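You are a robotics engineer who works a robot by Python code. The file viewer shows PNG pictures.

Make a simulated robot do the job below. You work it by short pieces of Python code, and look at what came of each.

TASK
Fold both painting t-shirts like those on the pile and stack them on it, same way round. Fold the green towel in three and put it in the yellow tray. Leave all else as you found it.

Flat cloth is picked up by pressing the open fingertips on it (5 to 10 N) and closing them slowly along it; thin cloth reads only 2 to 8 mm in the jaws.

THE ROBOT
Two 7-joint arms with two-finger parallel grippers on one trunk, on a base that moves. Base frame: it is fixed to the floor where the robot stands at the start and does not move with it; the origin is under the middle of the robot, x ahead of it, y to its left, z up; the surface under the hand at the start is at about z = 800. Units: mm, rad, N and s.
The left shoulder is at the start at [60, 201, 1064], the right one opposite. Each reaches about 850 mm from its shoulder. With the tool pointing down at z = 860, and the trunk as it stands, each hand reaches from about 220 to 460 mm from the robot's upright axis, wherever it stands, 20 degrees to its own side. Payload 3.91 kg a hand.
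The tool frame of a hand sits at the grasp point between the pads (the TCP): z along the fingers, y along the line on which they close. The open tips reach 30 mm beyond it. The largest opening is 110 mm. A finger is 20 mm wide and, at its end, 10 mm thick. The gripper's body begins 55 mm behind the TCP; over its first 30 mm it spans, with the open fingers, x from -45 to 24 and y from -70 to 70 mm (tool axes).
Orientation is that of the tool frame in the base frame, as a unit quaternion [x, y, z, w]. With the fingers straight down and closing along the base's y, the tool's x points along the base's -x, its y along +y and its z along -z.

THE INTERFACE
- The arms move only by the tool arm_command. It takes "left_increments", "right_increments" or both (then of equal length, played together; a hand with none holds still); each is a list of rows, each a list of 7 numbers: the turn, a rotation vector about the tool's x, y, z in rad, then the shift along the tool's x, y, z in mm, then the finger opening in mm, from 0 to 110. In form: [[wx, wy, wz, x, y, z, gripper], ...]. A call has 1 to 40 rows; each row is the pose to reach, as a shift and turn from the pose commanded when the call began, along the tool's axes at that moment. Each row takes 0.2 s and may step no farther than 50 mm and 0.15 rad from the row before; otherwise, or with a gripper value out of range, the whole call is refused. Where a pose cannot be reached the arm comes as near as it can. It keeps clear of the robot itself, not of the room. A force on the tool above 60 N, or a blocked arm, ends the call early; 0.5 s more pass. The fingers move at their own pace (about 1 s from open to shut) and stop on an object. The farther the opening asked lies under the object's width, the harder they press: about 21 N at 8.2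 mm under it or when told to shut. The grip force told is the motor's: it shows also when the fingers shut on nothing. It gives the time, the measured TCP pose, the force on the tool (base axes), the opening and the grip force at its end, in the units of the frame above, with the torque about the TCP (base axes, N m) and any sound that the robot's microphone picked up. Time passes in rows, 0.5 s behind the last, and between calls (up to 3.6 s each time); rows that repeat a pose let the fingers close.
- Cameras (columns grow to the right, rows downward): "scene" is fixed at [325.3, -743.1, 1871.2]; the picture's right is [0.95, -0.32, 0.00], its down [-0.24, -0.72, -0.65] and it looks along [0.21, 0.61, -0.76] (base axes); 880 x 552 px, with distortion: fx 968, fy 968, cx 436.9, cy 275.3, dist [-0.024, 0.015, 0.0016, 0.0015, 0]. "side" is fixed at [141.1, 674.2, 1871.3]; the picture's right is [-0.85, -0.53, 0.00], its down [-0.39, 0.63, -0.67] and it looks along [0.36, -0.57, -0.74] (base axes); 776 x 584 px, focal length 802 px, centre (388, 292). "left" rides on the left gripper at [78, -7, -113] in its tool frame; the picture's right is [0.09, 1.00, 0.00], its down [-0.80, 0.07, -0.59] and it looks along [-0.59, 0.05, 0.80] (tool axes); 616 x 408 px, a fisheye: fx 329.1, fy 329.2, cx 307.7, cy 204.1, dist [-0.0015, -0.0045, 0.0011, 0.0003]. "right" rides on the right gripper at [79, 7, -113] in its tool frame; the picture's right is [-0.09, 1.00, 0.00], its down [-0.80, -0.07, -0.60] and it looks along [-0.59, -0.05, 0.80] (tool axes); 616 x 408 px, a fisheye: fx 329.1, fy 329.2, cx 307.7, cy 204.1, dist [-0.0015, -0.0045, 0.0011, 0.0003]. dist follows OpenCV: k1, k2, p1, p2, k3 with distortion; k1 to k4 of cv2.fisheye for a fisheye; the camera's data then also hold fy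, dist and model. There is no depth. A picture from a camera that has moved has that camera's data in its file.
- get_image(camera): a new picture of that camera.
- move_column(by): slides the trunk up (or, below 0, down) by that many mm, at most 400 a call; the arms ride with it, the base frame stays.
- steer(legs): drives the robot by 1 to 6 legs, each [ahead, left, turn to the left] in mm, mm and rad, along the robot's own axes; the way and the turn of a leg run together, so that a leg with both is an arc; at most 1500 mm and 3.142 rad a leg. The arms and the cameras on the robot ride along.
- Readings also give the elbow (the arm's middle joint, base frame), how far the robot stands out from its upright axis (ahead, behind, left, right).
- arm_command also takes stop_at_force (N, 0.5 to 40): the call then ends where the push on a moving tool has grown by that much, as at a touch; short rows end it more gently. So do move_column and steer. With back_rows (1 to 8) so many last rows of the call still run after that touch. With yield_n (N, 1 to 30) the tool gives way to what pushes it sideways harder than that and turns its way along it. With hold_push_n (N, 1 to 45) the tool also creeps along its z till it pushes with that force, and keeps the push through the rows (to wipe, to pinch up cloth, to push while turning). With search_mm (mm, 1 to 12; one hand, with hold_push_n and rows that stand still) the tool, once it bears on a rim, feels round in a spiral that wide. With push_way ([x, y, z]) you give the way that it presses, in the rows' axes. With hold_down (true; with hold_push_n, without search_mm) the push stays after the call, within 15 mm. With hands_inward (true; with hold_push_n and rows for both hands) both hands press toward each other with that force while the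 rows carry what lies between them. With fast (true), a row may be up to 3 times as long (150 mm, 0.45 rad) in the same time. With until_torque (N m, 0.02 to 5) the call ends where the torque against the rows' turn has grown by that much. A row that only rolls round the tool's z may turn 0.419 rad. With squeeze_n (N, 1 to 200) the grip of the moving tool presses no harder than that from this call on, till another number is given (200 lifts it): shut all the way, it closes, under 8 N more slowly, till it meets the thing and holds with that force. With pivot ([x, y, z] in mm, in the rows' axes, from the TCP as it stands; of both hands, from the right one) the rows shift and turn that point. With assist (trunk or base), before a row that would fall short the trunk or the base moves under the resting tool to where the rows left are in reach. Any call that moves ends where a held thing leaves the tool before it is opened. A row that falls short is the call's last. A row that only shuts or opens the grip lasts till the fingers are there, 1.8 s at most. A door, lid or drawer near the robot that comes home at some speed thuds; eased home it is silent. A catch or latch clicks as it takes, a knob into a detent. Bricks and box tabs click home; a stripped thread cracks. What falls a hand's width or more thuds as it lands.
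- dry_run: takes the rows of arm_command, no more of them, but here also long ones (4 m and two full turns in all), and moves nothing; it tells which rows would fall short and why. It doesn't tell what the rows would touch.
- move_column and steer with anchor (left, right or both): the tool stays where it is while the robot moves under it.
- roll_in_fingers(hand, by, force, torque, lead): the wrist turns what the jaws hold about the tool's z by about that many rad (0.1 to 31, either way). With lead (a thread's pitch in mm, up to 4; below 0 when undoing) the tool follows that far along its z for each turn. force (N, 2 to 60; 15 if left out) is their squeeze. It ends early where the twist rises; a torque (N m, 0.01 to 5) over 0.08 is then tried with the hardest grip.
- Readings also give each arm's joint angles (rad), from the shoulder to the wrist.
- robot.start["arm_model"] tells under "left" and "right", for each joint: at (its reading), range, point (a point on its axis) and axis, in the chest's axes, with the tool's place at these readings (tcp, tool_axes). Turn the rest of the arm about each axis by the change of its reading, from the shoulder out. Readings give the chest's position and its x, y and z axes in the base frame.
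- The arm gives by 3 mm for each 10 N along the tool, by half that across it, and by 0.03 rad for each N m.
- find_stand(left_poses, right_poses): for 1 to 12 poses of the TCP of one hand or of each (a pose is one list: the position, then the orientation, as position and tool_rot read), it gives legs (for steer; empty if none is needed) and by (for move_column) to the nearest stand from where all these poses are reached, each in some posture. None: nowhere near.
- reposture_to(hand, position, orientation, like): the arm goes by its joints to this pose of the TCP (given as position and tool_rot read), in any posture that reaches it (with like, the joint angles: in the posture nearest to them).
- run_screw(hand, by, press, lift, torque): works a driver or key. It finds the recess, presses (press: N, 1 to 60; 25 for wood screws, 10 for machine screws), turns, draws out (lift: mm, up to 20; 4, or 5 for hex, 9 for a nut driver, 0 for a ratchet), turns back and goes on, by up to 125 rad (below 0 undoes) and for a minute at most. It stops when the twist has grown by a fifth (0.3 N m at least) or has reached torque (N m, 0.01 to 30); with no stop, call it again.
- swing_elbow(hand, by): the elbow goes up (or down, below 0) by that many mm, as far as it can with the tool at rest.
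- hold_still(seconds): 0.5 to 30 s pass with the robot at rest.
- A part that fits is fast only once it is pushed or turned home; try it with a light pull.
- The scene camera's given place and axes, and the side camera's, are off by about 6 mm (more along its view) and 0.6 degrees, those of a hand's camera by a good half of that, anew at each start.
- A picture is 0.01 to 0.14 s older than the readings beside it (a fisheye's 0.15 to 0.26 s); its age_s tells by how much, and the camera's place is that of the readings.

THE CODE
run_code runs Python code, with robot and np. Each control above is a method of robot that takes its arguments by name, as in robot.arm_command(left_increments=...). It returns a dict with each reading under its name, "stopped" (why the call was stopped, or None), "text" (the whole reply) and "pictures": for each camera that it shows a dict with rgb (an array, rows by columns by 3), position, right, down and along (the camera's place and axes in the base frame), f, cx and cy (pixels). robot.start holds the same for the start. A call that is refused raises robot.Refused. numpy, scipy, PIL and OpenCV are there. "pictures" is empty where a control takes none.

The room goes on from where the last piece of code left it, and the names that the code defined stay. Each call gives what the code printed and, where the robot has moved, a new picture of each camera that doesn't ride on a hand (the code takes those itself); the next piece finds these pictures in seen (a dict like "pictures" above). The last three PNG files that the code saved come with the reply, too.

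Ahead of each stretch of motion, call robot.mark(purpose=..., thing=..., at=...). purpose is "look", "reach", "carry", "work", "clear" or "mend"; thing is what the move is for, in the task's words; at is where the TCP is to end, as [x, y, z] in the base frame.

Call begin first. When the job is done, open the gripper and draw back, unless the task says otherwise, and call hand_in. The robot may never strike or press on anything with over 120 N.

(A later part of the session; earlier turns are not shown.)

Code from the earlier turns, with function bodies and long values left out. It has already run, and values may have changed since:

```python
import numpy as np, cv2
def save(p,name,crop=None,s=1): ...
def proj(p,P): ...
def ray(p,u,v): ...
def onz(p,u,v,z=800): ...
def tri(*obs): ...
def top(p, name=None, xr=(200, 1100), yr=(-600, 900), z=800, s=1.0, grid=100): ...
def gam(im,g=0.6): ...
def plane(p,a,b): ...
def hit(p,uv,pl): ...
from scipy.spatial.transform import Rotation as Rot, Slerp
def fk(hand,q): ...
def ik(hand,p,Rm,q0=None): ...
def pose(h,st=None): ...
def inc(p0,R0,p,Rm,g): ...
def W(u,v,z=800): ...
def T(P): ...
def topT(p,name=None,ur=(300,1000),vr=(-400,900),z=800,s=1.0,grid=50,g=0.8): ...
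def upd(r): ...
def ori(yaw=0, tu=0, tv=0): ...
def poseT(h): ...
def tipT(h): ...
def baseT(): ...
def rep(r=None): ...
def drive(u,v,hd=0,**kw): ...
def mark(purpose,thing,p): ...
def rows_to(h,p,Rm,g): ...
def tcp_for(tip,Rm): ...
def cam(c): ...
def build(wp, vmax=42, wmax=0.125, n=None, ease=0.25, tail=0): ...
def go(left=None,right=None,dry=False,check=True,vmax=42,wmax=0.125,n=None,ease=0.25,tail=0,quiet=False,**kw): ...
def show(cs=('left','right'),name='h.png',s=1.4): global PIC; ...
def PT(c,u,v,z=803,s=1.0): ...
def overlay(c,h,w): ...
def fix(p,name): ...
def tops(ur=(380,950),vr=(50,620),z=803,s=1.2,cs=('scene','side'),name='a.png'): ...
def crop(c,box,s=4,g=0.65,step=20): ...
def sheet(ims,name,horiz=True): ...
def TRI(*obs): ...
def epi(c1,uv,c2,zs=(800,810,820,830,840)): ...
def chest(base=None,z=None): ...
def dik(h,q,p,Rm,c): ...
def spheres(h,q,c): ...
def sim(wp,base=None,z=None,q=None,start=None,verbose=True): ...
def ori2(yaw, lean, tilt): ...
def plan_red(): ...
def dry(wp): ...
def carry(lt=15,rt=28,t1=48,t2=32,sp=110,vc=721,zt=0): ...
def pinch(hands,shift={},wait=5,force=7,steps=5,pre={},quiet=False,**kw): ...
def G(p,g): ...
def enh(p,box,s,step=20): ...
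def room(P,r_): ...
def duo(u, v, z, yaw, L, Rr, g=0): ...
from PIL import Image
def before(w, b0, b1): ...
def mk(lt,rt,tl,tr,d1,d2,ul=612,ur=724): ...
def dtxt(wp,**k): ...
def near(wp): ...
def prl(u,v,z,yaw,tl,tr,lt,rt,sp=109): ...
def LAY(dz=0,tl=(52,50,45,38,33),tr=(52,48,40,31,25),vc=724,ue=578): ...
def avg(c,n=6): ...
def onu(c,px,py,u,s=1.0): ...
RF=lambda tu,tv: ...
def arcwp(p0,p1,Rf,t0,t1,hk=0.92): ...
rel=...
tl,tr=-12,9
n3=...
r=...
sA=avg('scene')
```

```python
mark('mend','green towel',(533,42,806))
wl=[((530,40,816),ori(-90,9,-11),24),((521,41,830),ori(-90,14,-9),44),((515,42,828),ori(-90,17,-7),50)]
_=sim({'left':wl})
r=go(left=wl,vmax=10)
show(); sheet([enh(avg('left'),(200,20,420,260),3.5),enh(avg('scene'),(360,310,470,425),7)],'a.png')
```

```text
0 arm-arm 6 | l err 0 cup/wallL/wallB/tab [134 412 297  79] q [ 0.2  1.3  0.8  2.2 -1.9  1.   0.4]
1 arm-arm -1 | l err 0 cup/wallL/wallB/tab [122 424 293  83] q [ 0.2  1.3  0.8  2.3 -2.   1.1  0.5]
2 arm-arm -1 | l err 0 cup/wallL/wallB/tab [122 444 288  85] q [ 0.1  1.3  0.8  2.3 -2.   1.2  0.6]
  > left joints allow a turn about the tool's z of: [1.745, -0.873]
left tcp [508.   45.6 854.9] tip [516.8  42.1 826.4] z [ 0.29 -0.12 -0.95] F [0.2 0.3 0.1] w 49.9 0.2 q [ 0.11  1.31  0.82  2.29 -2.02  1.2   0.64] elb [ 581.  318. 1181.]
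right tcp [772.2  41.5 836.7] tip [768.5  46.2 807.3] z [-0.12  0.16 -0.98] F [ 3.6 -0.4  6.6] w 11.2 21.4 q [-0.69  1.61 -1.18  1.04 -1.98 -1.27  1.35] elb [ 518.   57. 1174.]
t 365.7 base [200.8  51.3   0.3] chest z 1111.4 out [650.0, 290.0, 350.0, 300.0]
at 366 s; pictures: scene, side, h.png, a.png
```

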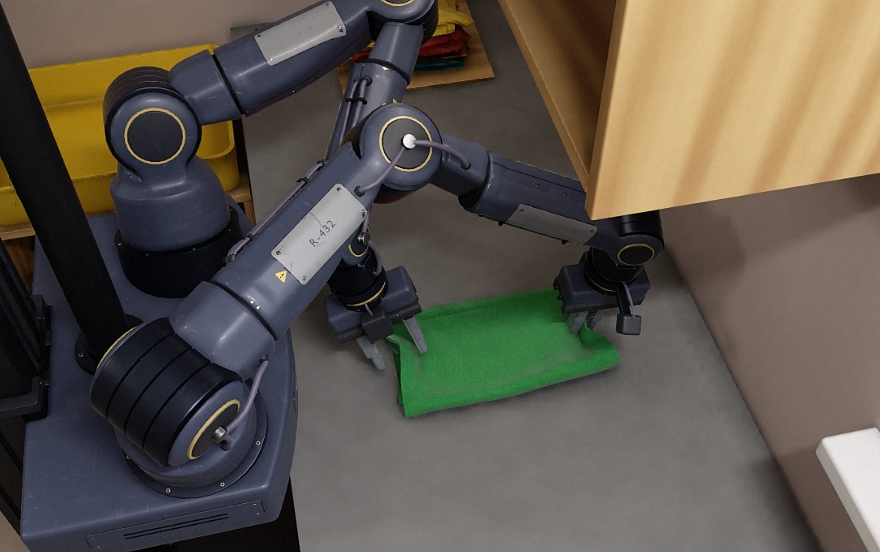

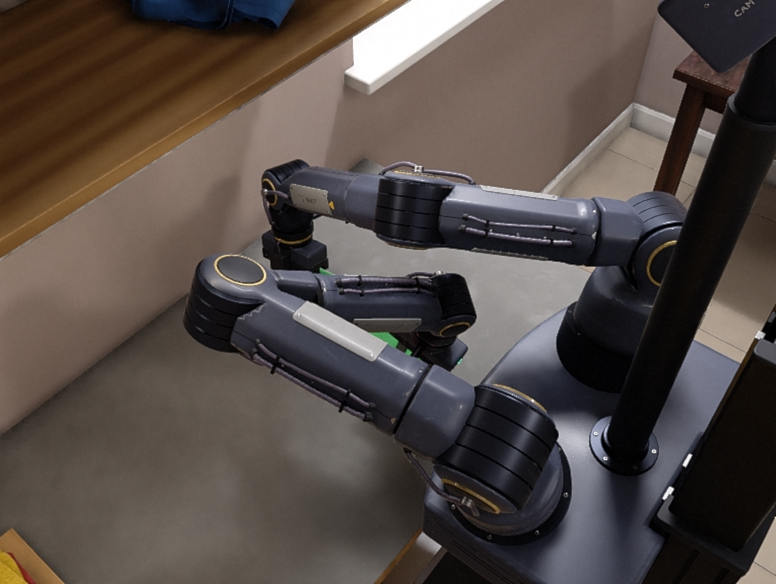

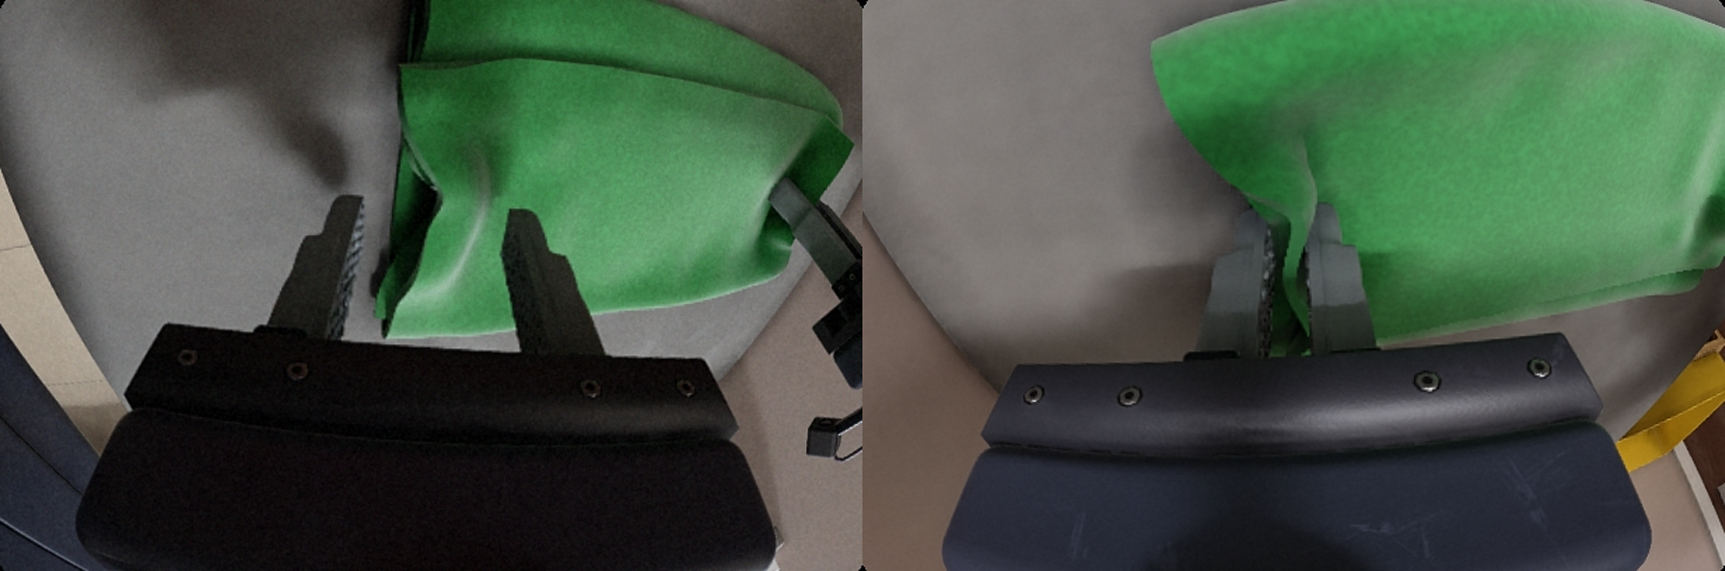

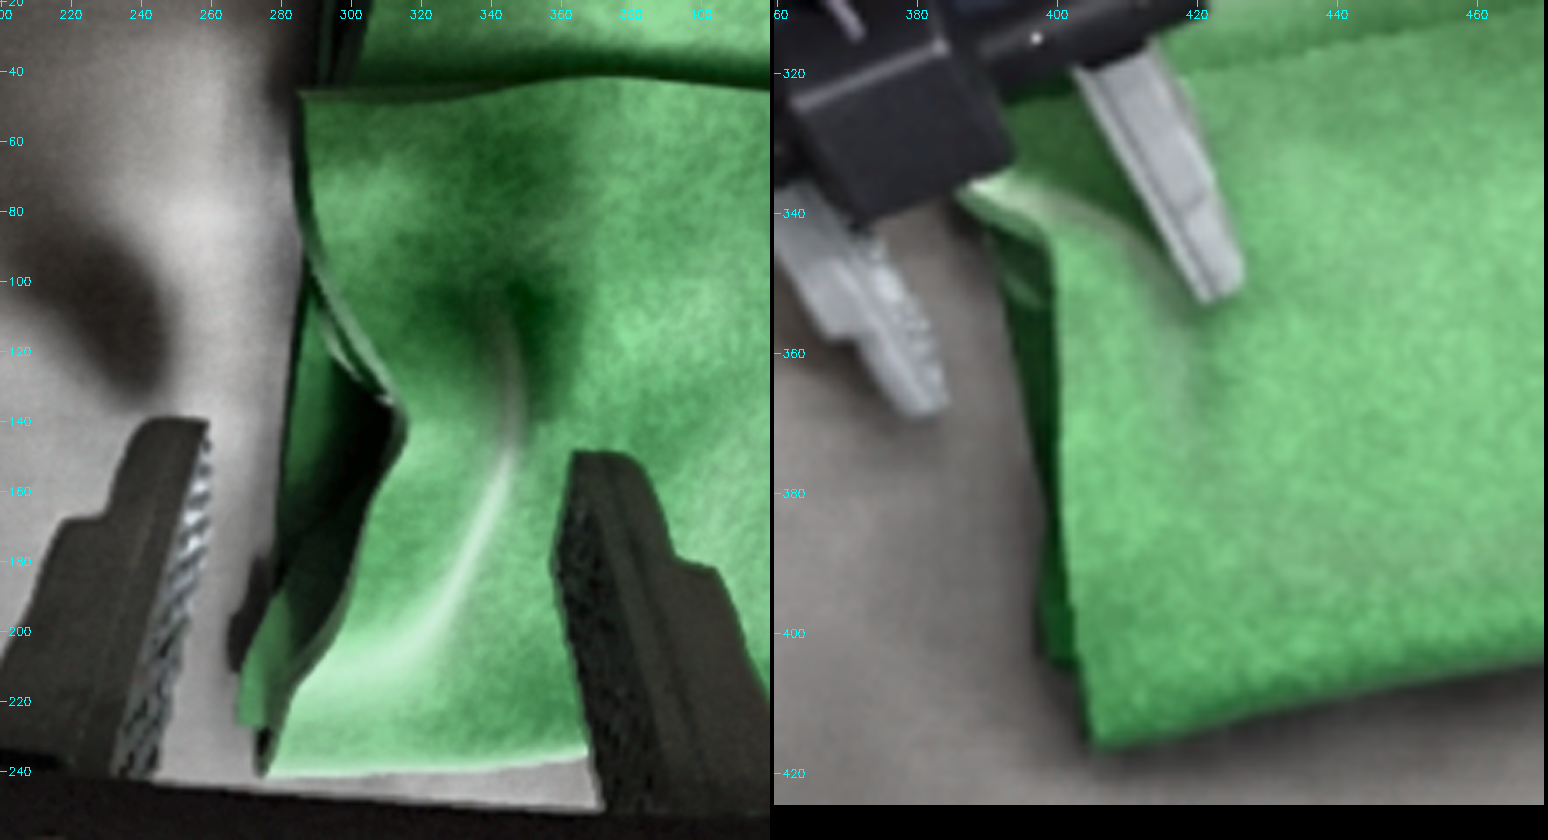

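```python
r=pinch(['left'],pre={'left':(-3,0,0)},shift={'left':(17,0,-3)},wait=7)
show(); sheet([enh(avg('left'),(200,20,420,260),3.5),enh(avg('scene'),(360,310,470,425),7)],'a.png')
```

```text
> left joints allow a turn about the tool's z of: [1.745, -2.967]
left tcp [525.1  43.4 837. ] tip [533.7  40.  808.5] z [ 0.29 -0.11 -0.95] F [-4.1  0.4  5.3] w 11.8 19.9 q [ 0.12  1.33  0.77  2.22 -2.05  1.15  0.59] elb [ 583.  319. 1172.]
right tcp [772.1  41.4 836.8] tip [768.5  46.1 807.4] z [-0.12  0.16 -0.98] F [ 3.8 -0.1  6.4] w 11.2 20.7 q [-0.69  1.61 -1.18  1.03 -1.97 -1.27  1.35] elb [ 518.   56. 1173.]
t 369.2 base [200.7  51.3   0.3] chest z 1111.5 out [650.0, 290.0, 340.0, 300.0]
at 369 s; pictures: scene, side, h.png, a.png
```

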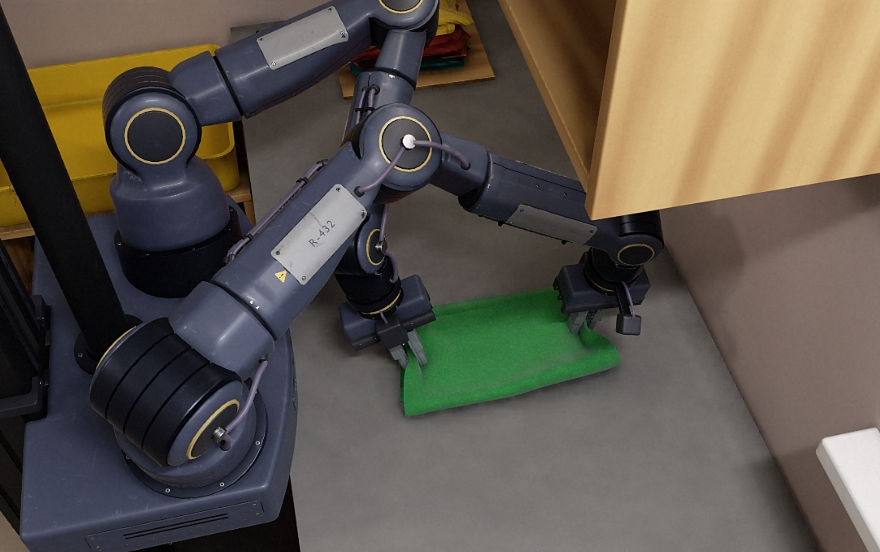

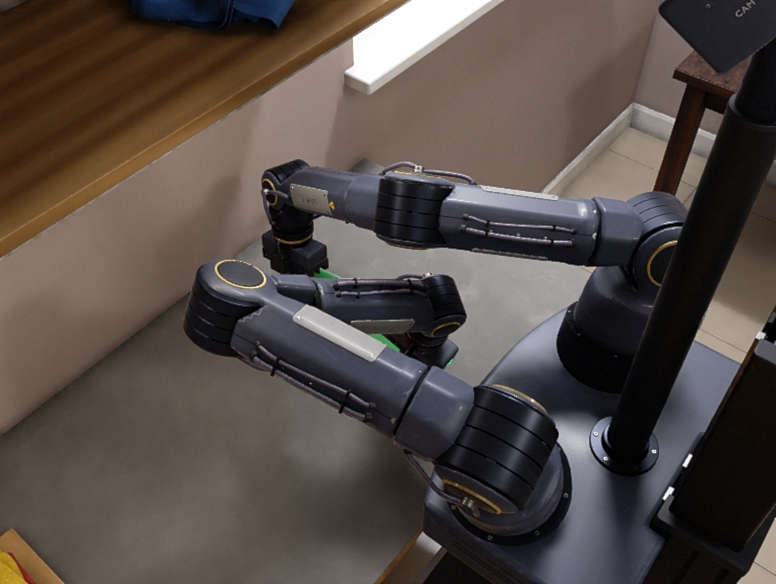

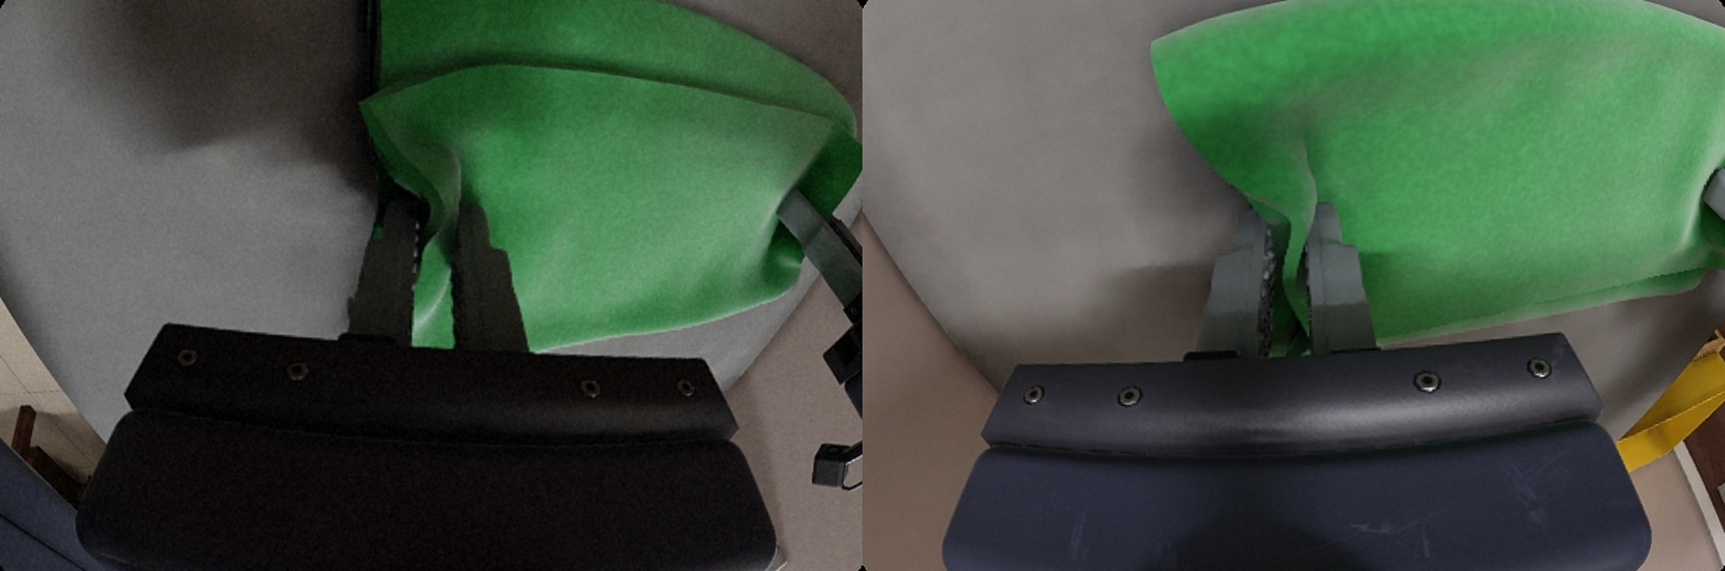

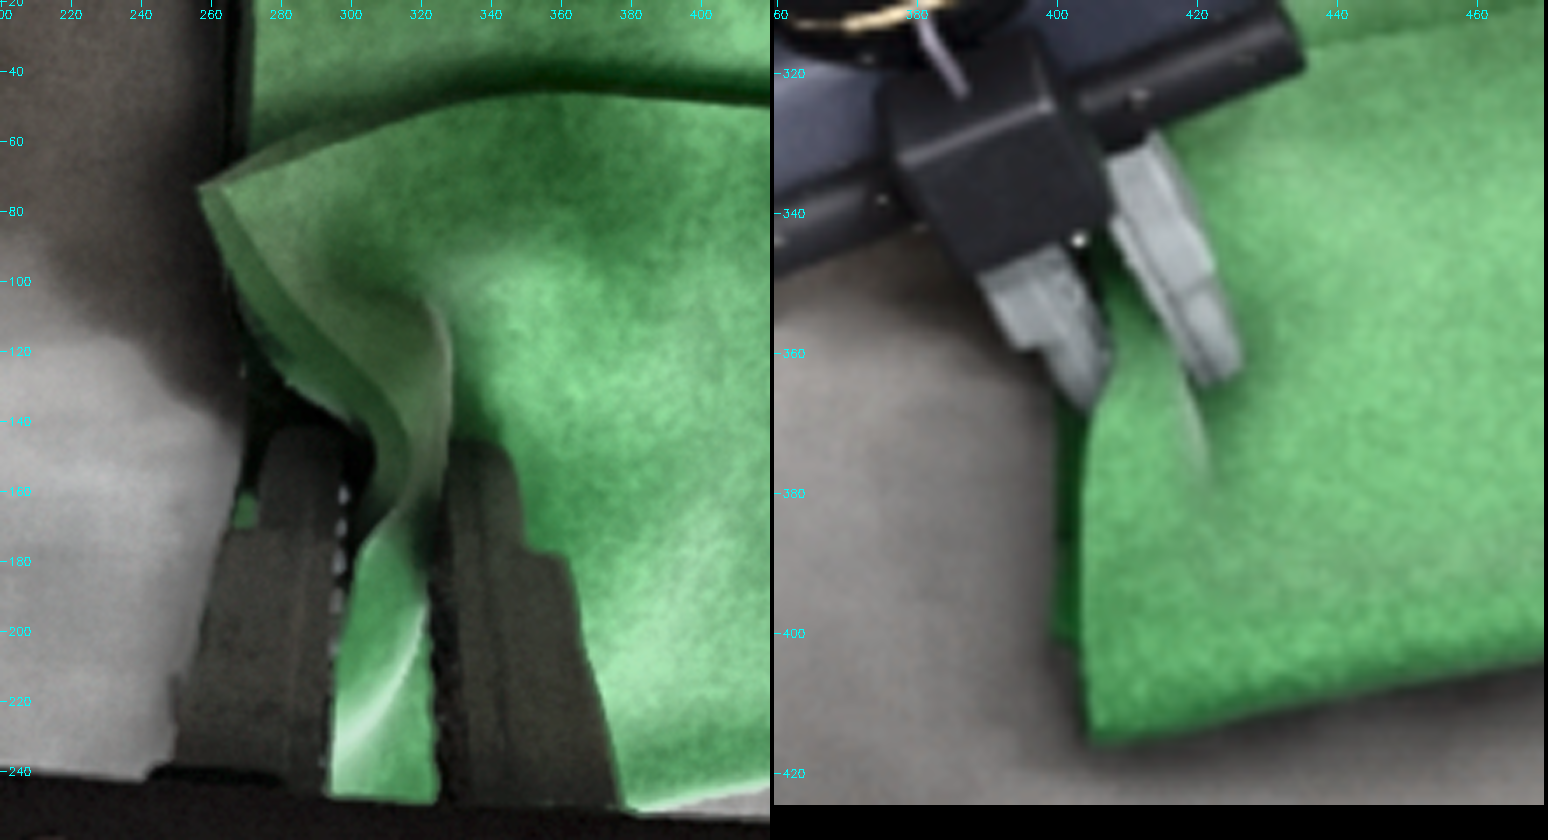

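```python
mark('carry','green towel',(650,43,860))
r=go(left=[((533,40,825),ori(-90,15,-9),0),((532,41,862),ori(-90,13,-14),0)],right=[((768,46,824),ori(90,-8,10),0),((768,45,862),ori(90,-11,11),0)],vmax=14,squeeze_n=30)
show(); sheet([enh(avg('scene'),(350,250,650,430),4.5)],'a.png')
```

```text
> left joints allow a turn about the tool's z of: [3.84, -2.967]
  > right joints allow a turn about the tool's z of: [1.571, -4.712]
left tcp [526.6  48.4 889.1] tip [533.5  41.  860.9] z [ 0.23 -0.25 -0.94] F [ 0.2  0.4 -0.7] w 11.5 19.6 q [ 0.25  1.17  0.91  2.29 -1.89  1.    0.46] elb [ 557.  370. 1210.]
right tcp [771.6  38.9 888.8] tip [766.   44.8 859.9] z [-0.19  0.2  -0.96] F [-0.1 -0.1 -0.3] w 10.8 20.9 q [-0.68  1.52 -1.19  1.   -2.02 -1.42  1.38] elb [ 520.   43. 1200.]
t 371.0 base [200.7  51.3   0.3] chest z 1111.4 out [660.0, 290.0, 390.0, 300.0]
at 371 s; pictures: scene, side, h.png, a.png
```

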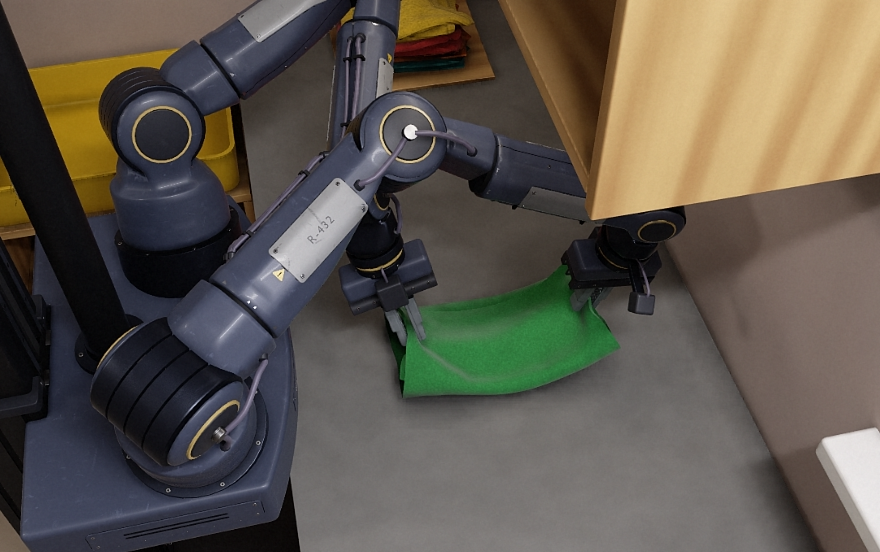

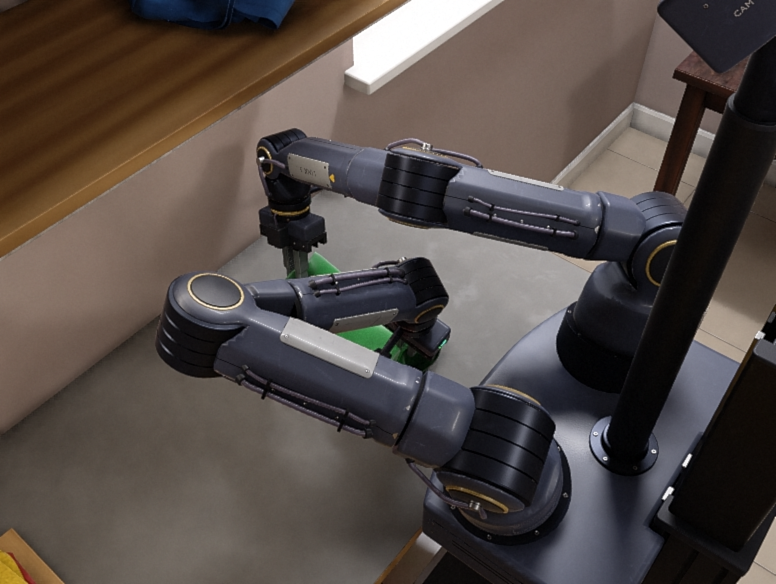

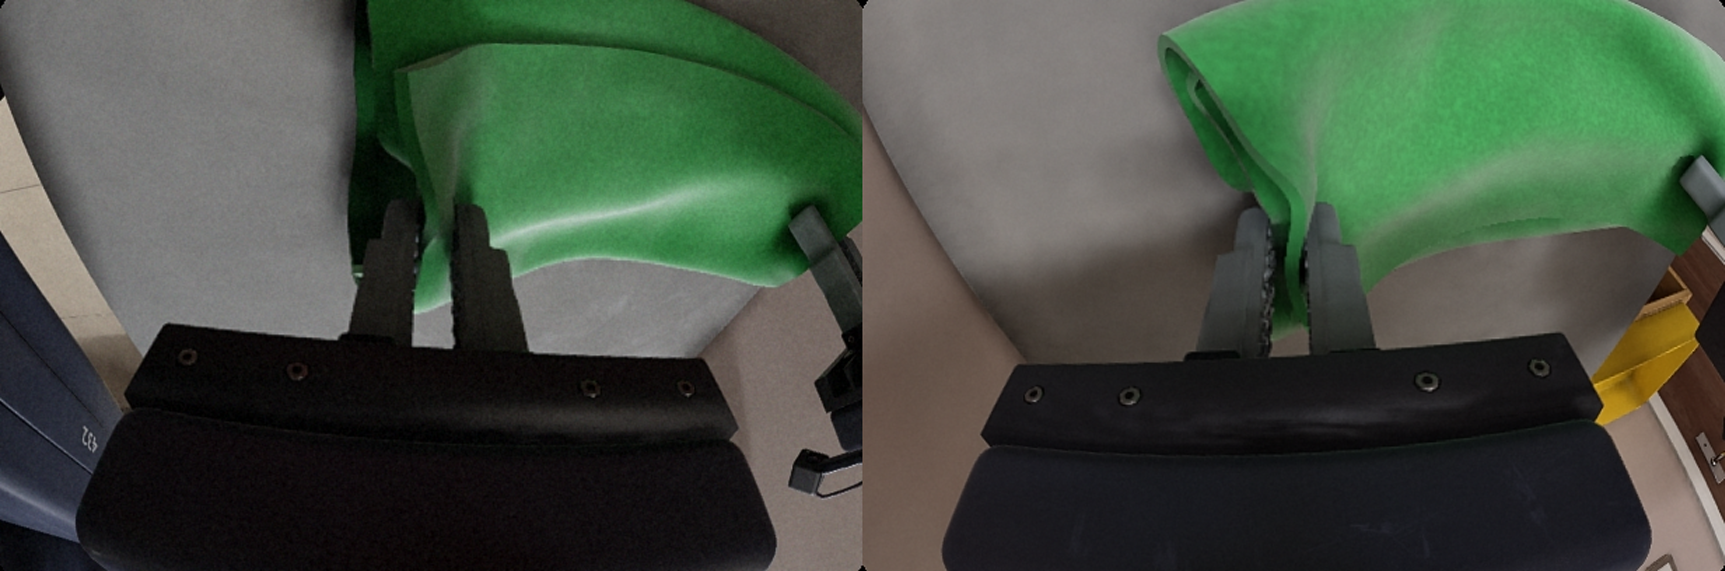

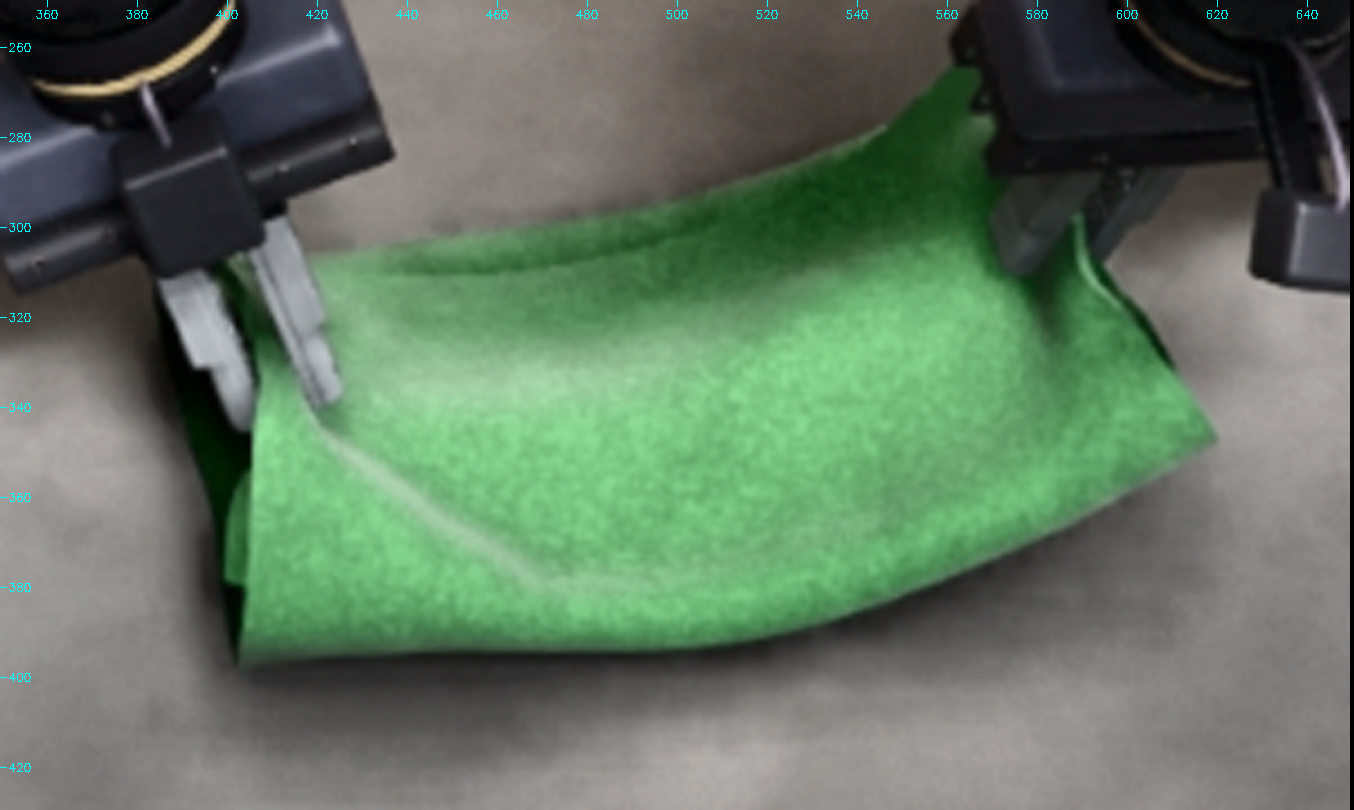

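```python
def pairT(u,v,z,yaw,sp=243,tl=0,tr=0,lean=10):
    d=Rot.from_euler('z',yaw,degrees=True).apply([sp/2,0,0]); c=np.array([u,v,z],float); Rz=Rot.from_euler('z',yaw,degrees=True).as_matrix()
    return (c-d,Rz@ori(-90,lean,tl),0),(c+d,Rz@ori(90,-lean,tr),0)
ps=[pairT(645,46,905,-14,241,-13,10,12),pairT(640,50,935,-50,243,-7,5,11),pairT(640,52,940,-90,243,0,0,10)]
wpR={'left':[p[0] for p in ps],'right':[p[1] for p in ps]}
q=sim(wpR); t=dtxt(wpR,vmax=30,wmax=0.11); print(t)
B4=(130,190,90.)
for Bx in [(165,65,45),(135,80,90),B4]: print(Bx,[np.round(room(*spheres(h,q[h],chest(Bx,None)))) for h in q])
if 'every row' in t:
    mark('carry','green towel',(640,52,940))
    r=go(**wpR,vmax=30,wmax=0.11)
    show()
```

```text
0 arm-arm 7 | l err 0 cup/wallL/wallB/tab [ 80 357 318 127] q [ 0.4  1.   1.   2.3 -1.6  0.9 -0.1] | r err 0 cup/wallL/wallB/tab [ 98 735  83 132] q [-0.7  1.4 -1.2  1.1 -2.  -1.5  1.5]
1 arm-arm 17 | l err 0 cup/wallL/wallB/tab [ 84 296 305 171] q [ 0.7  0.9  1.2  2.2 -1.2  1.1 -1.2] | r err 0 cup/wallL/wallB/tab [ 93 722  98 171] q [-0.9  1.3 -1.4  1.5 -2.  -1.4  1.9]
2 arm-arm 68 | l err 0 cup/wallL/wallB/tab [121 293 204 200] q [ 0.7  1.   1.3  1.9 -1.2  1.3 -2.1] | r err 0 cup/wallL/wallB/tab [ 99 689 168 200] q [-1.   1.3 -1.5  1.9 -1.9 -1.3  2.3]
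every row is in reach
(165, 65, 45) [array([267., 205., 494., 205.]), array([150., 509., 302., 205.])]
(135, 80, 90) [array([614., 231., 875., 205.]), array([306., 274., 537., 205.])]
(130, 190, 90.0) [array([619., 121., 880., 205.]), array([310., 164., 542., 205.])]
  > left joints allow a turn about the tool's z of: [0.873, -6.283]
  > right joints allow a turn about the tool's z of: [0.698, -5.934]
left tcp [641.1 178.7 969.8] tip [641.  173.5 940.2] z [-0.   -0.17 -0.99] F [-0.8 -0.3 -0.7] w 6.2 15.4 q [ 0.68  1.06  1.27  1.86 -1.23  1.33 -2.1 ] elb [ 487.  483. 1202.]
right tcp [641.  -73.7 969.8] tip [641.  -68.7 940.2] z [-0.    0.17 -0.99] F [0.  0.6 0.3] w 9.6 18.1 q [-1.04  1.34 -1.53  1.87 -1.9  -1.34  2.35] elb [ 425.   89. 1281.]
t 375.5 base [200.8  51.3   0.3] chest z 1111.6 out [550.0, 290.0, 510.0, 300.0]
at 376 s; pictures: scene, side, h.png
```

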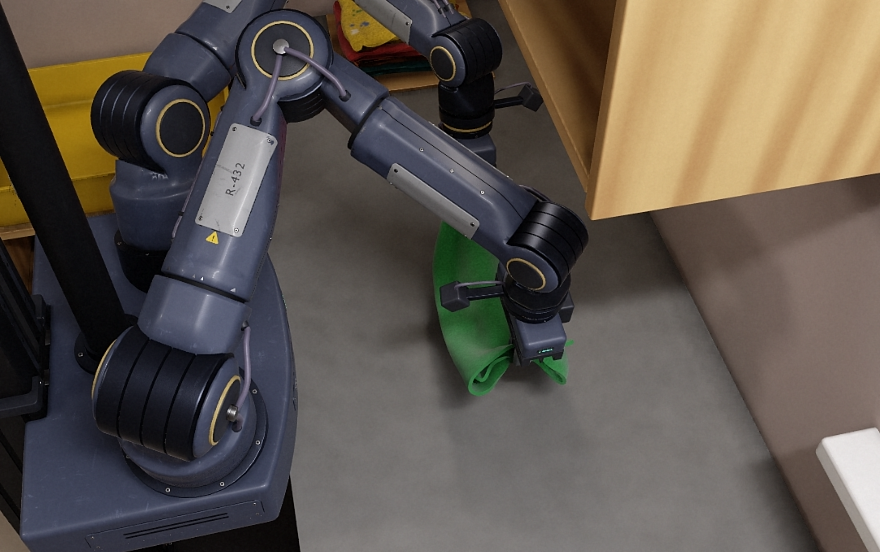

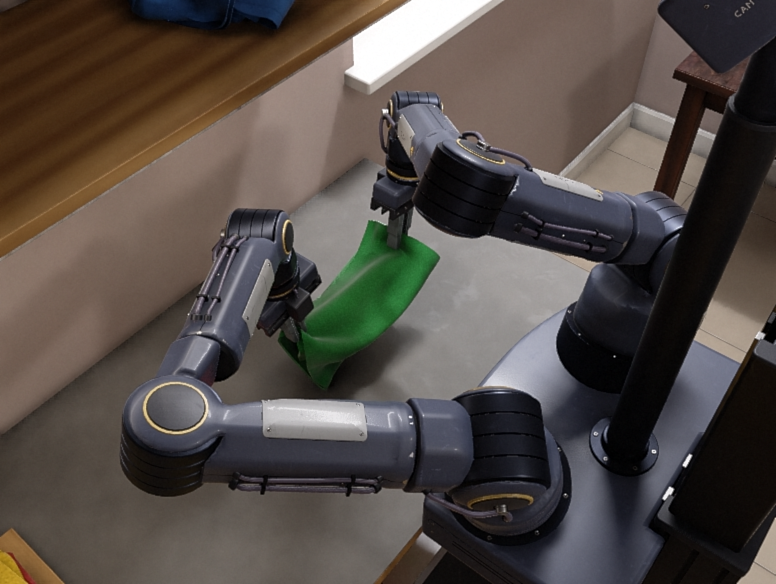

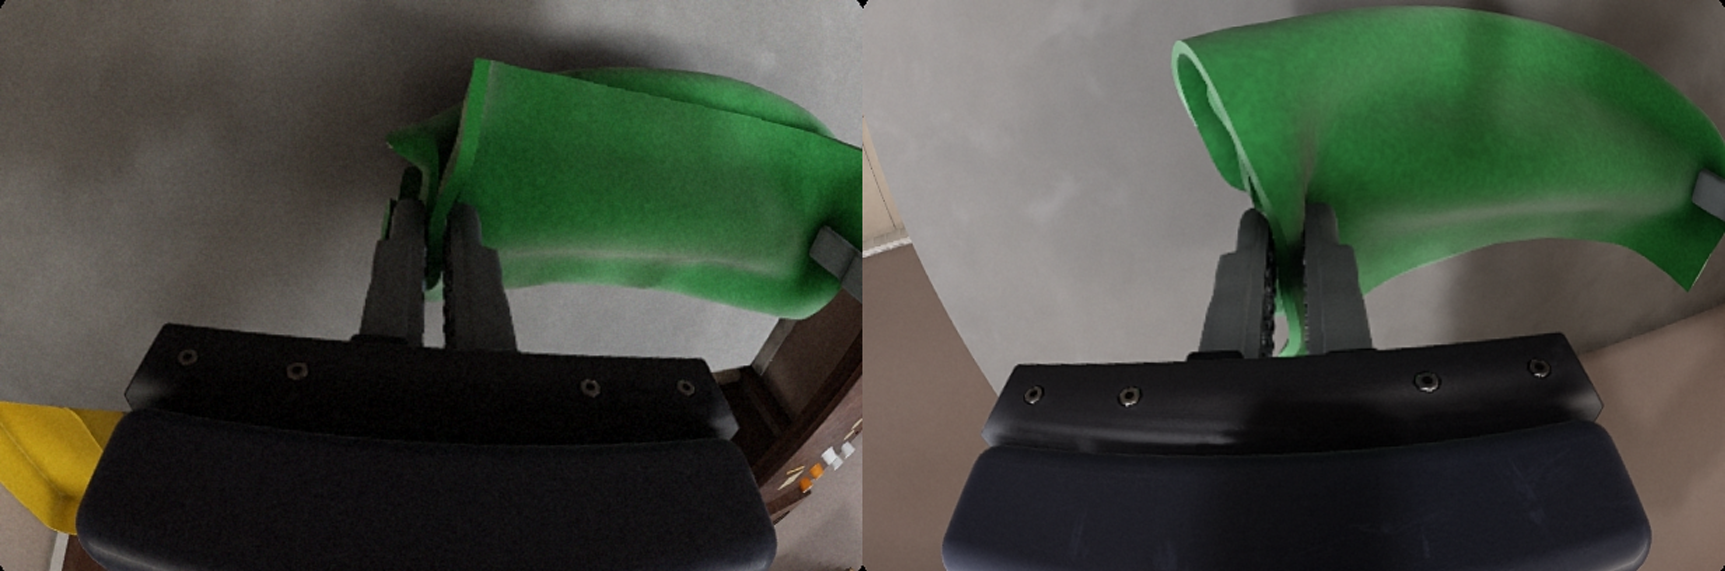

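```python
LB=avg('left')
sheet([enh(LB,(250,30,400,230),4.2),enh(LB,(0,270,110,408),6),enh(avg('side'),(260,290,380,400),6)],'a.png')
```

```text
at 376 s; pictures: none, as the robot has not moved
```

View a.png

```text
The path a.png is not an absolute path, it should start with `/`. Maybe you meant /a.png?
```

```python
import os
sheet([enh(LB,(250,30,400,230),4),enh(LB,(0,270,110,408),5)],'z1.png')
sheet([enh(avg('side'),(260,290,380,400),6)],'z2.png'); print(os.getcwd(),Image.open('z1.png').size)
```

```text
/workdir/runs/start0 (1158, 800)
at 376 s; pictures: z1.png, z2.png
```

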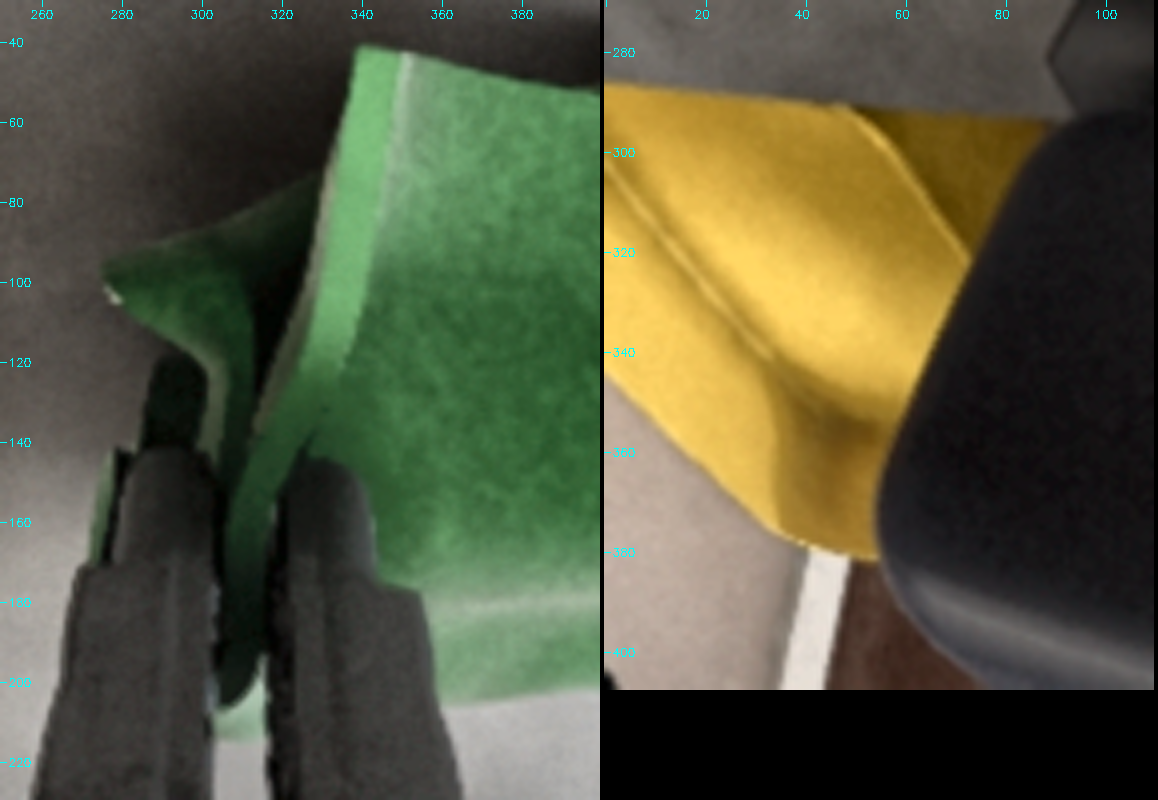

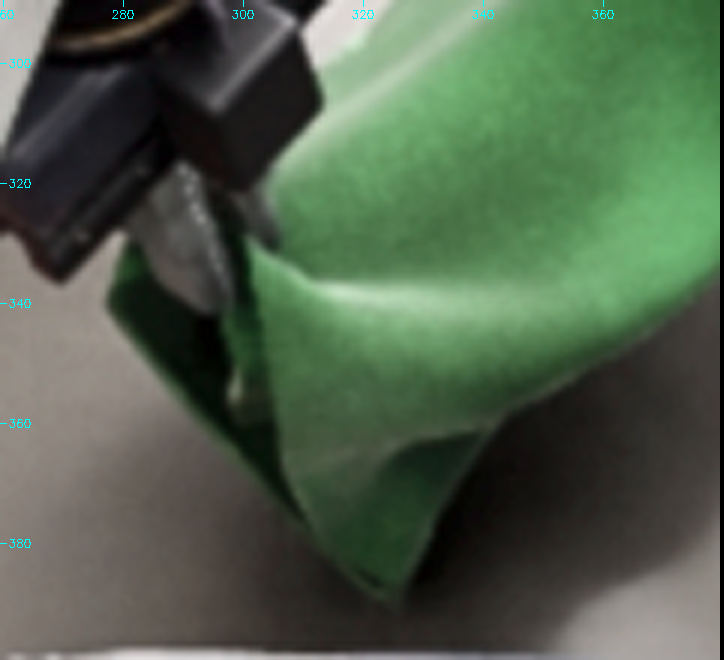

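```python
def onv(c,px,py,v):
    a=PT(c,px,py,700); b=PT(c,px,py,800); k=(v-a[1])/(b[1]-a[1]); return np.round(a+k*(b-a))
for z in (740,760,780,800):
    print(z,'far rim L',PT('left',2,344,z)[:2],PT('left',28,371,z)[:2],'scene',PT('scene',30,68,z)[1],'| near rim L',PT('left',60,303,z)[:2],PT('left',72,321,z)[:2],'scene',PT('scene',215,157,z)[1],'| corner',PT('left',45,380,z)[:2])
for z in (660,680,700,720):
    print(z,'floor edge L',PT('left',2,304,z)[:2],PT('left',33,341,z)[:2],'scene',PT('scene',60,104,z)[1],'corner',PT('left',48,353,z)[:2])
print('towel low',TRI(('side',325,390),('left',277,103)))
```

```text
740 far rim L [ 24.  939.6] [-136.3  950.5] scene 902.7 | near rim L [248.4 591.1] [187.9 593. ] scene 578.1 | corner [-186.5  911.5]
760 far rim L [ 65.1 896.2] [-85.7 906.5] scene 874.5 | near rim L [276.2 568.3] [219.3 570.1] scene 555.6 | corner [-132.9  869.8]
780 far rim L [106.2 852.8] [-35.1 862.5] scene 846.2 | near rim L [304.  545.5] [250.7 547.2] scene 533.1 | corner [-79.4 828. ]
800 far rim L [147.3 809.4] [ 15.4 818.4] scene 818.0 | near rim L [331.9 522.7] [282.1 524.3] scene 510.6 | corner [-25.9 786.3]
660 floor edge L [105.3 914.6] [-76.8 914.8] scene 886.5 corner [-144.8  895.3]
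680 floor edge L [134.7 880.7] [-38.8 880.9] scene 860.3 corner [-103.5  862.3]
700 floor edge L [164.  846.8] [-7.00e-01  8.47e+02] scene 834.2 corner [-62.2 829.3]
720 floor edge L [193.4 812.9] [ 37.3 813.1] scene 808.1 corner [-20.9 796.4]
towel low (array([616., 168., 803.]), np.float64(14.4))
at 376 s; pictures: none, as the robot has not moved
```

```python
for v in (185,195,205): print(v,onv('side',325,390,v),onv('side',277,340,v),onv('left',277,103,v))
for z in (830,850,870): print(z,PT('side',325,390,z),PT('left',277,103,z))
```

```text
185 [579. 185. 867.] [672. 185. 916.] [638. 185. 848.]
195 [568. 195. 887.] [660. 195. 935.] [677. 195. 959.]
205 [558. 205. 907.] [648. 205. 954.] [ 716.  205. 1070.]
830 [597.5 166.7 830. ] [632.1 183.3 830. ]
850 [587.2 176.6 850. ] [639.1 185.1 850. ]
870 [576.9 186.5 870. ] [646.1 186.9 870. ]
at 376 s; pictures: none, as the robot has not moved
```

```python
b=baseT(); d=np.array([130,85.])-b[:2]; a=np.radians(b[2]); dh=np.radians(90)-a; m=a+dh/2; k=(dh/2)/np.sin(dh/2)
leg1=[float(k*(np.cos(m)*d[0]+np.sin(m)*d[1])),float(k*(-np.sin(m)*d[0]+np.cos(m)*d[1])),float(dh)]
mark('carry','green towel',(130,625,940))
r=upd(robot.steer(legs=[leg1,[100,0,0]])); rep(r)
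show()
```

```text
left tcp [  4.  629.  968.8] tip [  9.1 628.8 939.2] z [ 0.17 -0.01 -0.99] F [ 0.4  0.  -0.3] w 6.2 15.5 q [ 0.68  1.07  1.27  1.86 -1.23  1.33 -2.1 ] elb [-302.  477. 1202.]
right tcp [256.9 626.6 969.7] tip [251.9 626.6 940.1] z [-0.17 -0.   -0.99] F [-0.4  0.7  0. ] w 9.3 16.7 q [-1.04  1.34 -1.53  1.87 -1.9  -1.34  2.36] elb [  91.  411. 1281.]
t 381.0 base [129.5 187.6  89.9] chest z 1111.6 out [550.0, 290.0, 510.0, 300.0]
at 382 s; pictures: scene, side, h.png
```

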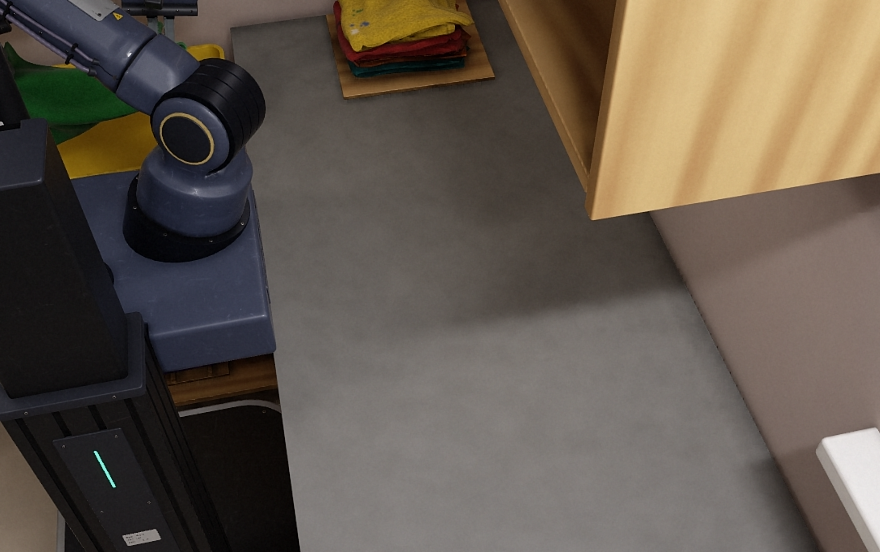

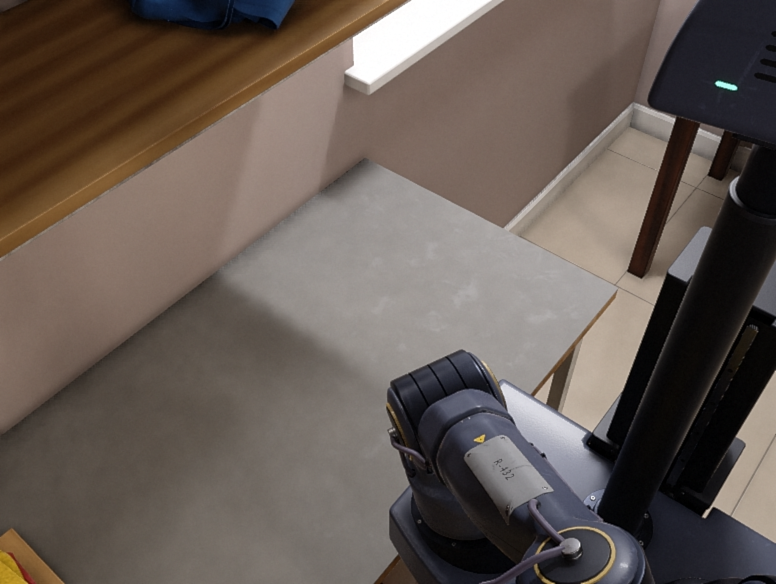

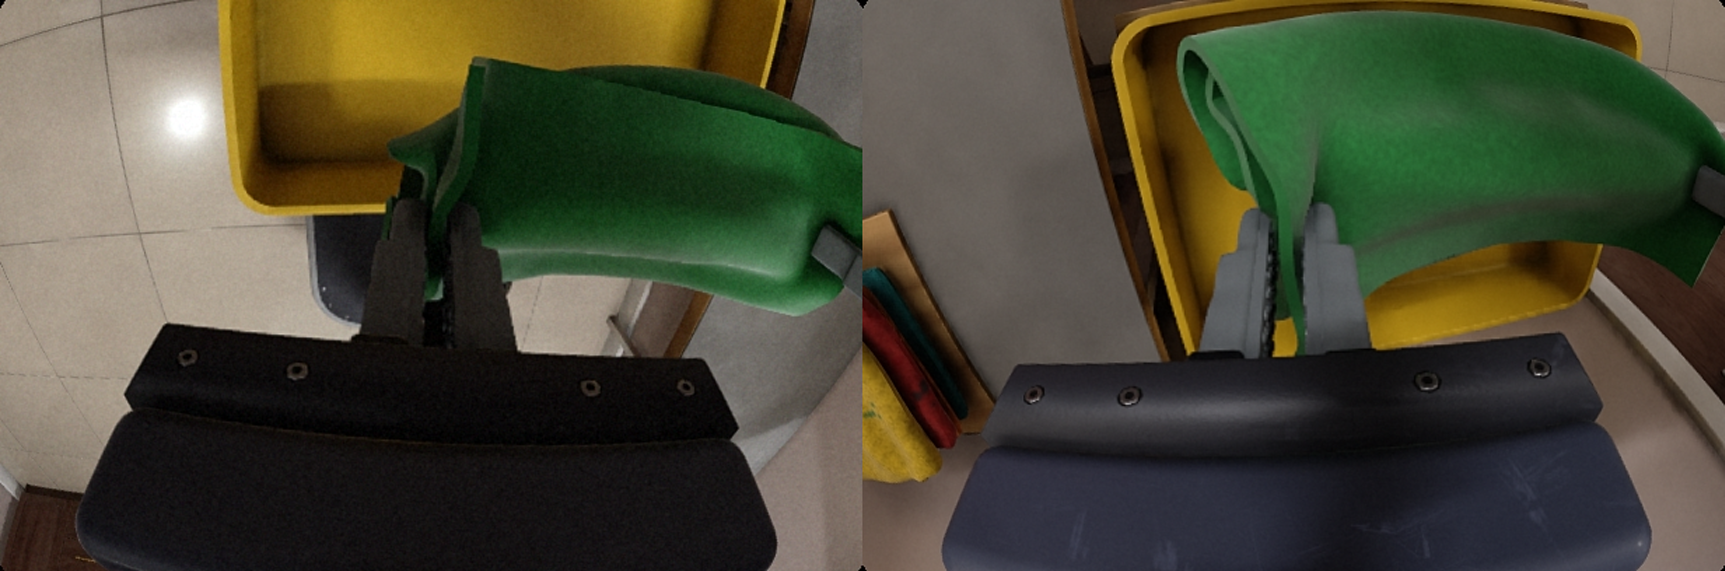

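```python
LC=avg('left'); RC=avg('right')
print('corner near-left',TRI(('left',244/1.4,207/1.4),('right',(1636-862)/1.4,24/1.4)))
for z in (760,775,790):
    print(z,'near rim outer: L',PT('left',320,215,z,1.4)[1],'R',PT('right',1200-862,3,z,1.4)[1],PT('right',1590-862,9,z,1.4)[1],'| left rim outer: L',PT('left',222,80,z,1.4)[0],'R',PT('right',1641-862,50,z,1.4)[0],PT('right',1603-862,262,z,1.4)[0],'| right rim outer: L',PT('left',783,15,z,1.4)[0],'R',PT('right',1131-862,160,z,1.4)[0],'| far rim R',PT('right',1450-862,326,z,1.4)[1])
for z in (680,700,720):
    print(z,'floor left edge: L',PT('left',259,60,z,1.4)[0],'R',PT('right',1562-862,250,z,1.4)[0],'| right edge: L',PT('left',712,25,z,1.4)[0],'R',PT('right',1178-862,205,z,1.4)[0],'| near L',PT('left',320,167,z,1.4)[1],'far R',PT('right',1450-862,282,z,1.4)[1])
sheet([topT(LC,None,(-150,420),(480,880),780,1.6),topT(RC,None,(-150,420),(480,880),780,1.6)],'z1.png')
```

```text
corner near-left (array([-102.,  556.,  774.]), np.float64(1.5))
760 near rim outer: L 540.2 R 545.0 549.3 | left rim outer: L -110.3 R -131.7 -140.0 | right rim outer: L 354.7 R 339.5 | far rim R 873.5
775 near rim outer: L 548.1 R 545.1 549.2 | left rim outer: L -106.1 R -113.1 -121.0 | right rim outer: L 336.9 R 336.1 | far rim R 858.4
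790 near rim outer: L 556.1 R 545.2 549.1 | left rim outer: L -101.9 R -94.6 -102.1 | right rim outer: L 319.2 R 332.8 | far rim R 843.2
680 floor left edge: L -98.8 R -143.5 | right edge: L 337.0 R 324.2 | near L 547.9 far R 880.1
700 floor left edge: L -94.9 R -123.1 | right edge: L 319.0 R 321.4 | near L 556.0 far R 863.6
720 floor left edge: L -91.0 R -102.7 | right edge: L 301.0 R 318.6 | near L 564.0 far R 847.1
at 382 s; pictures: z1.png
```

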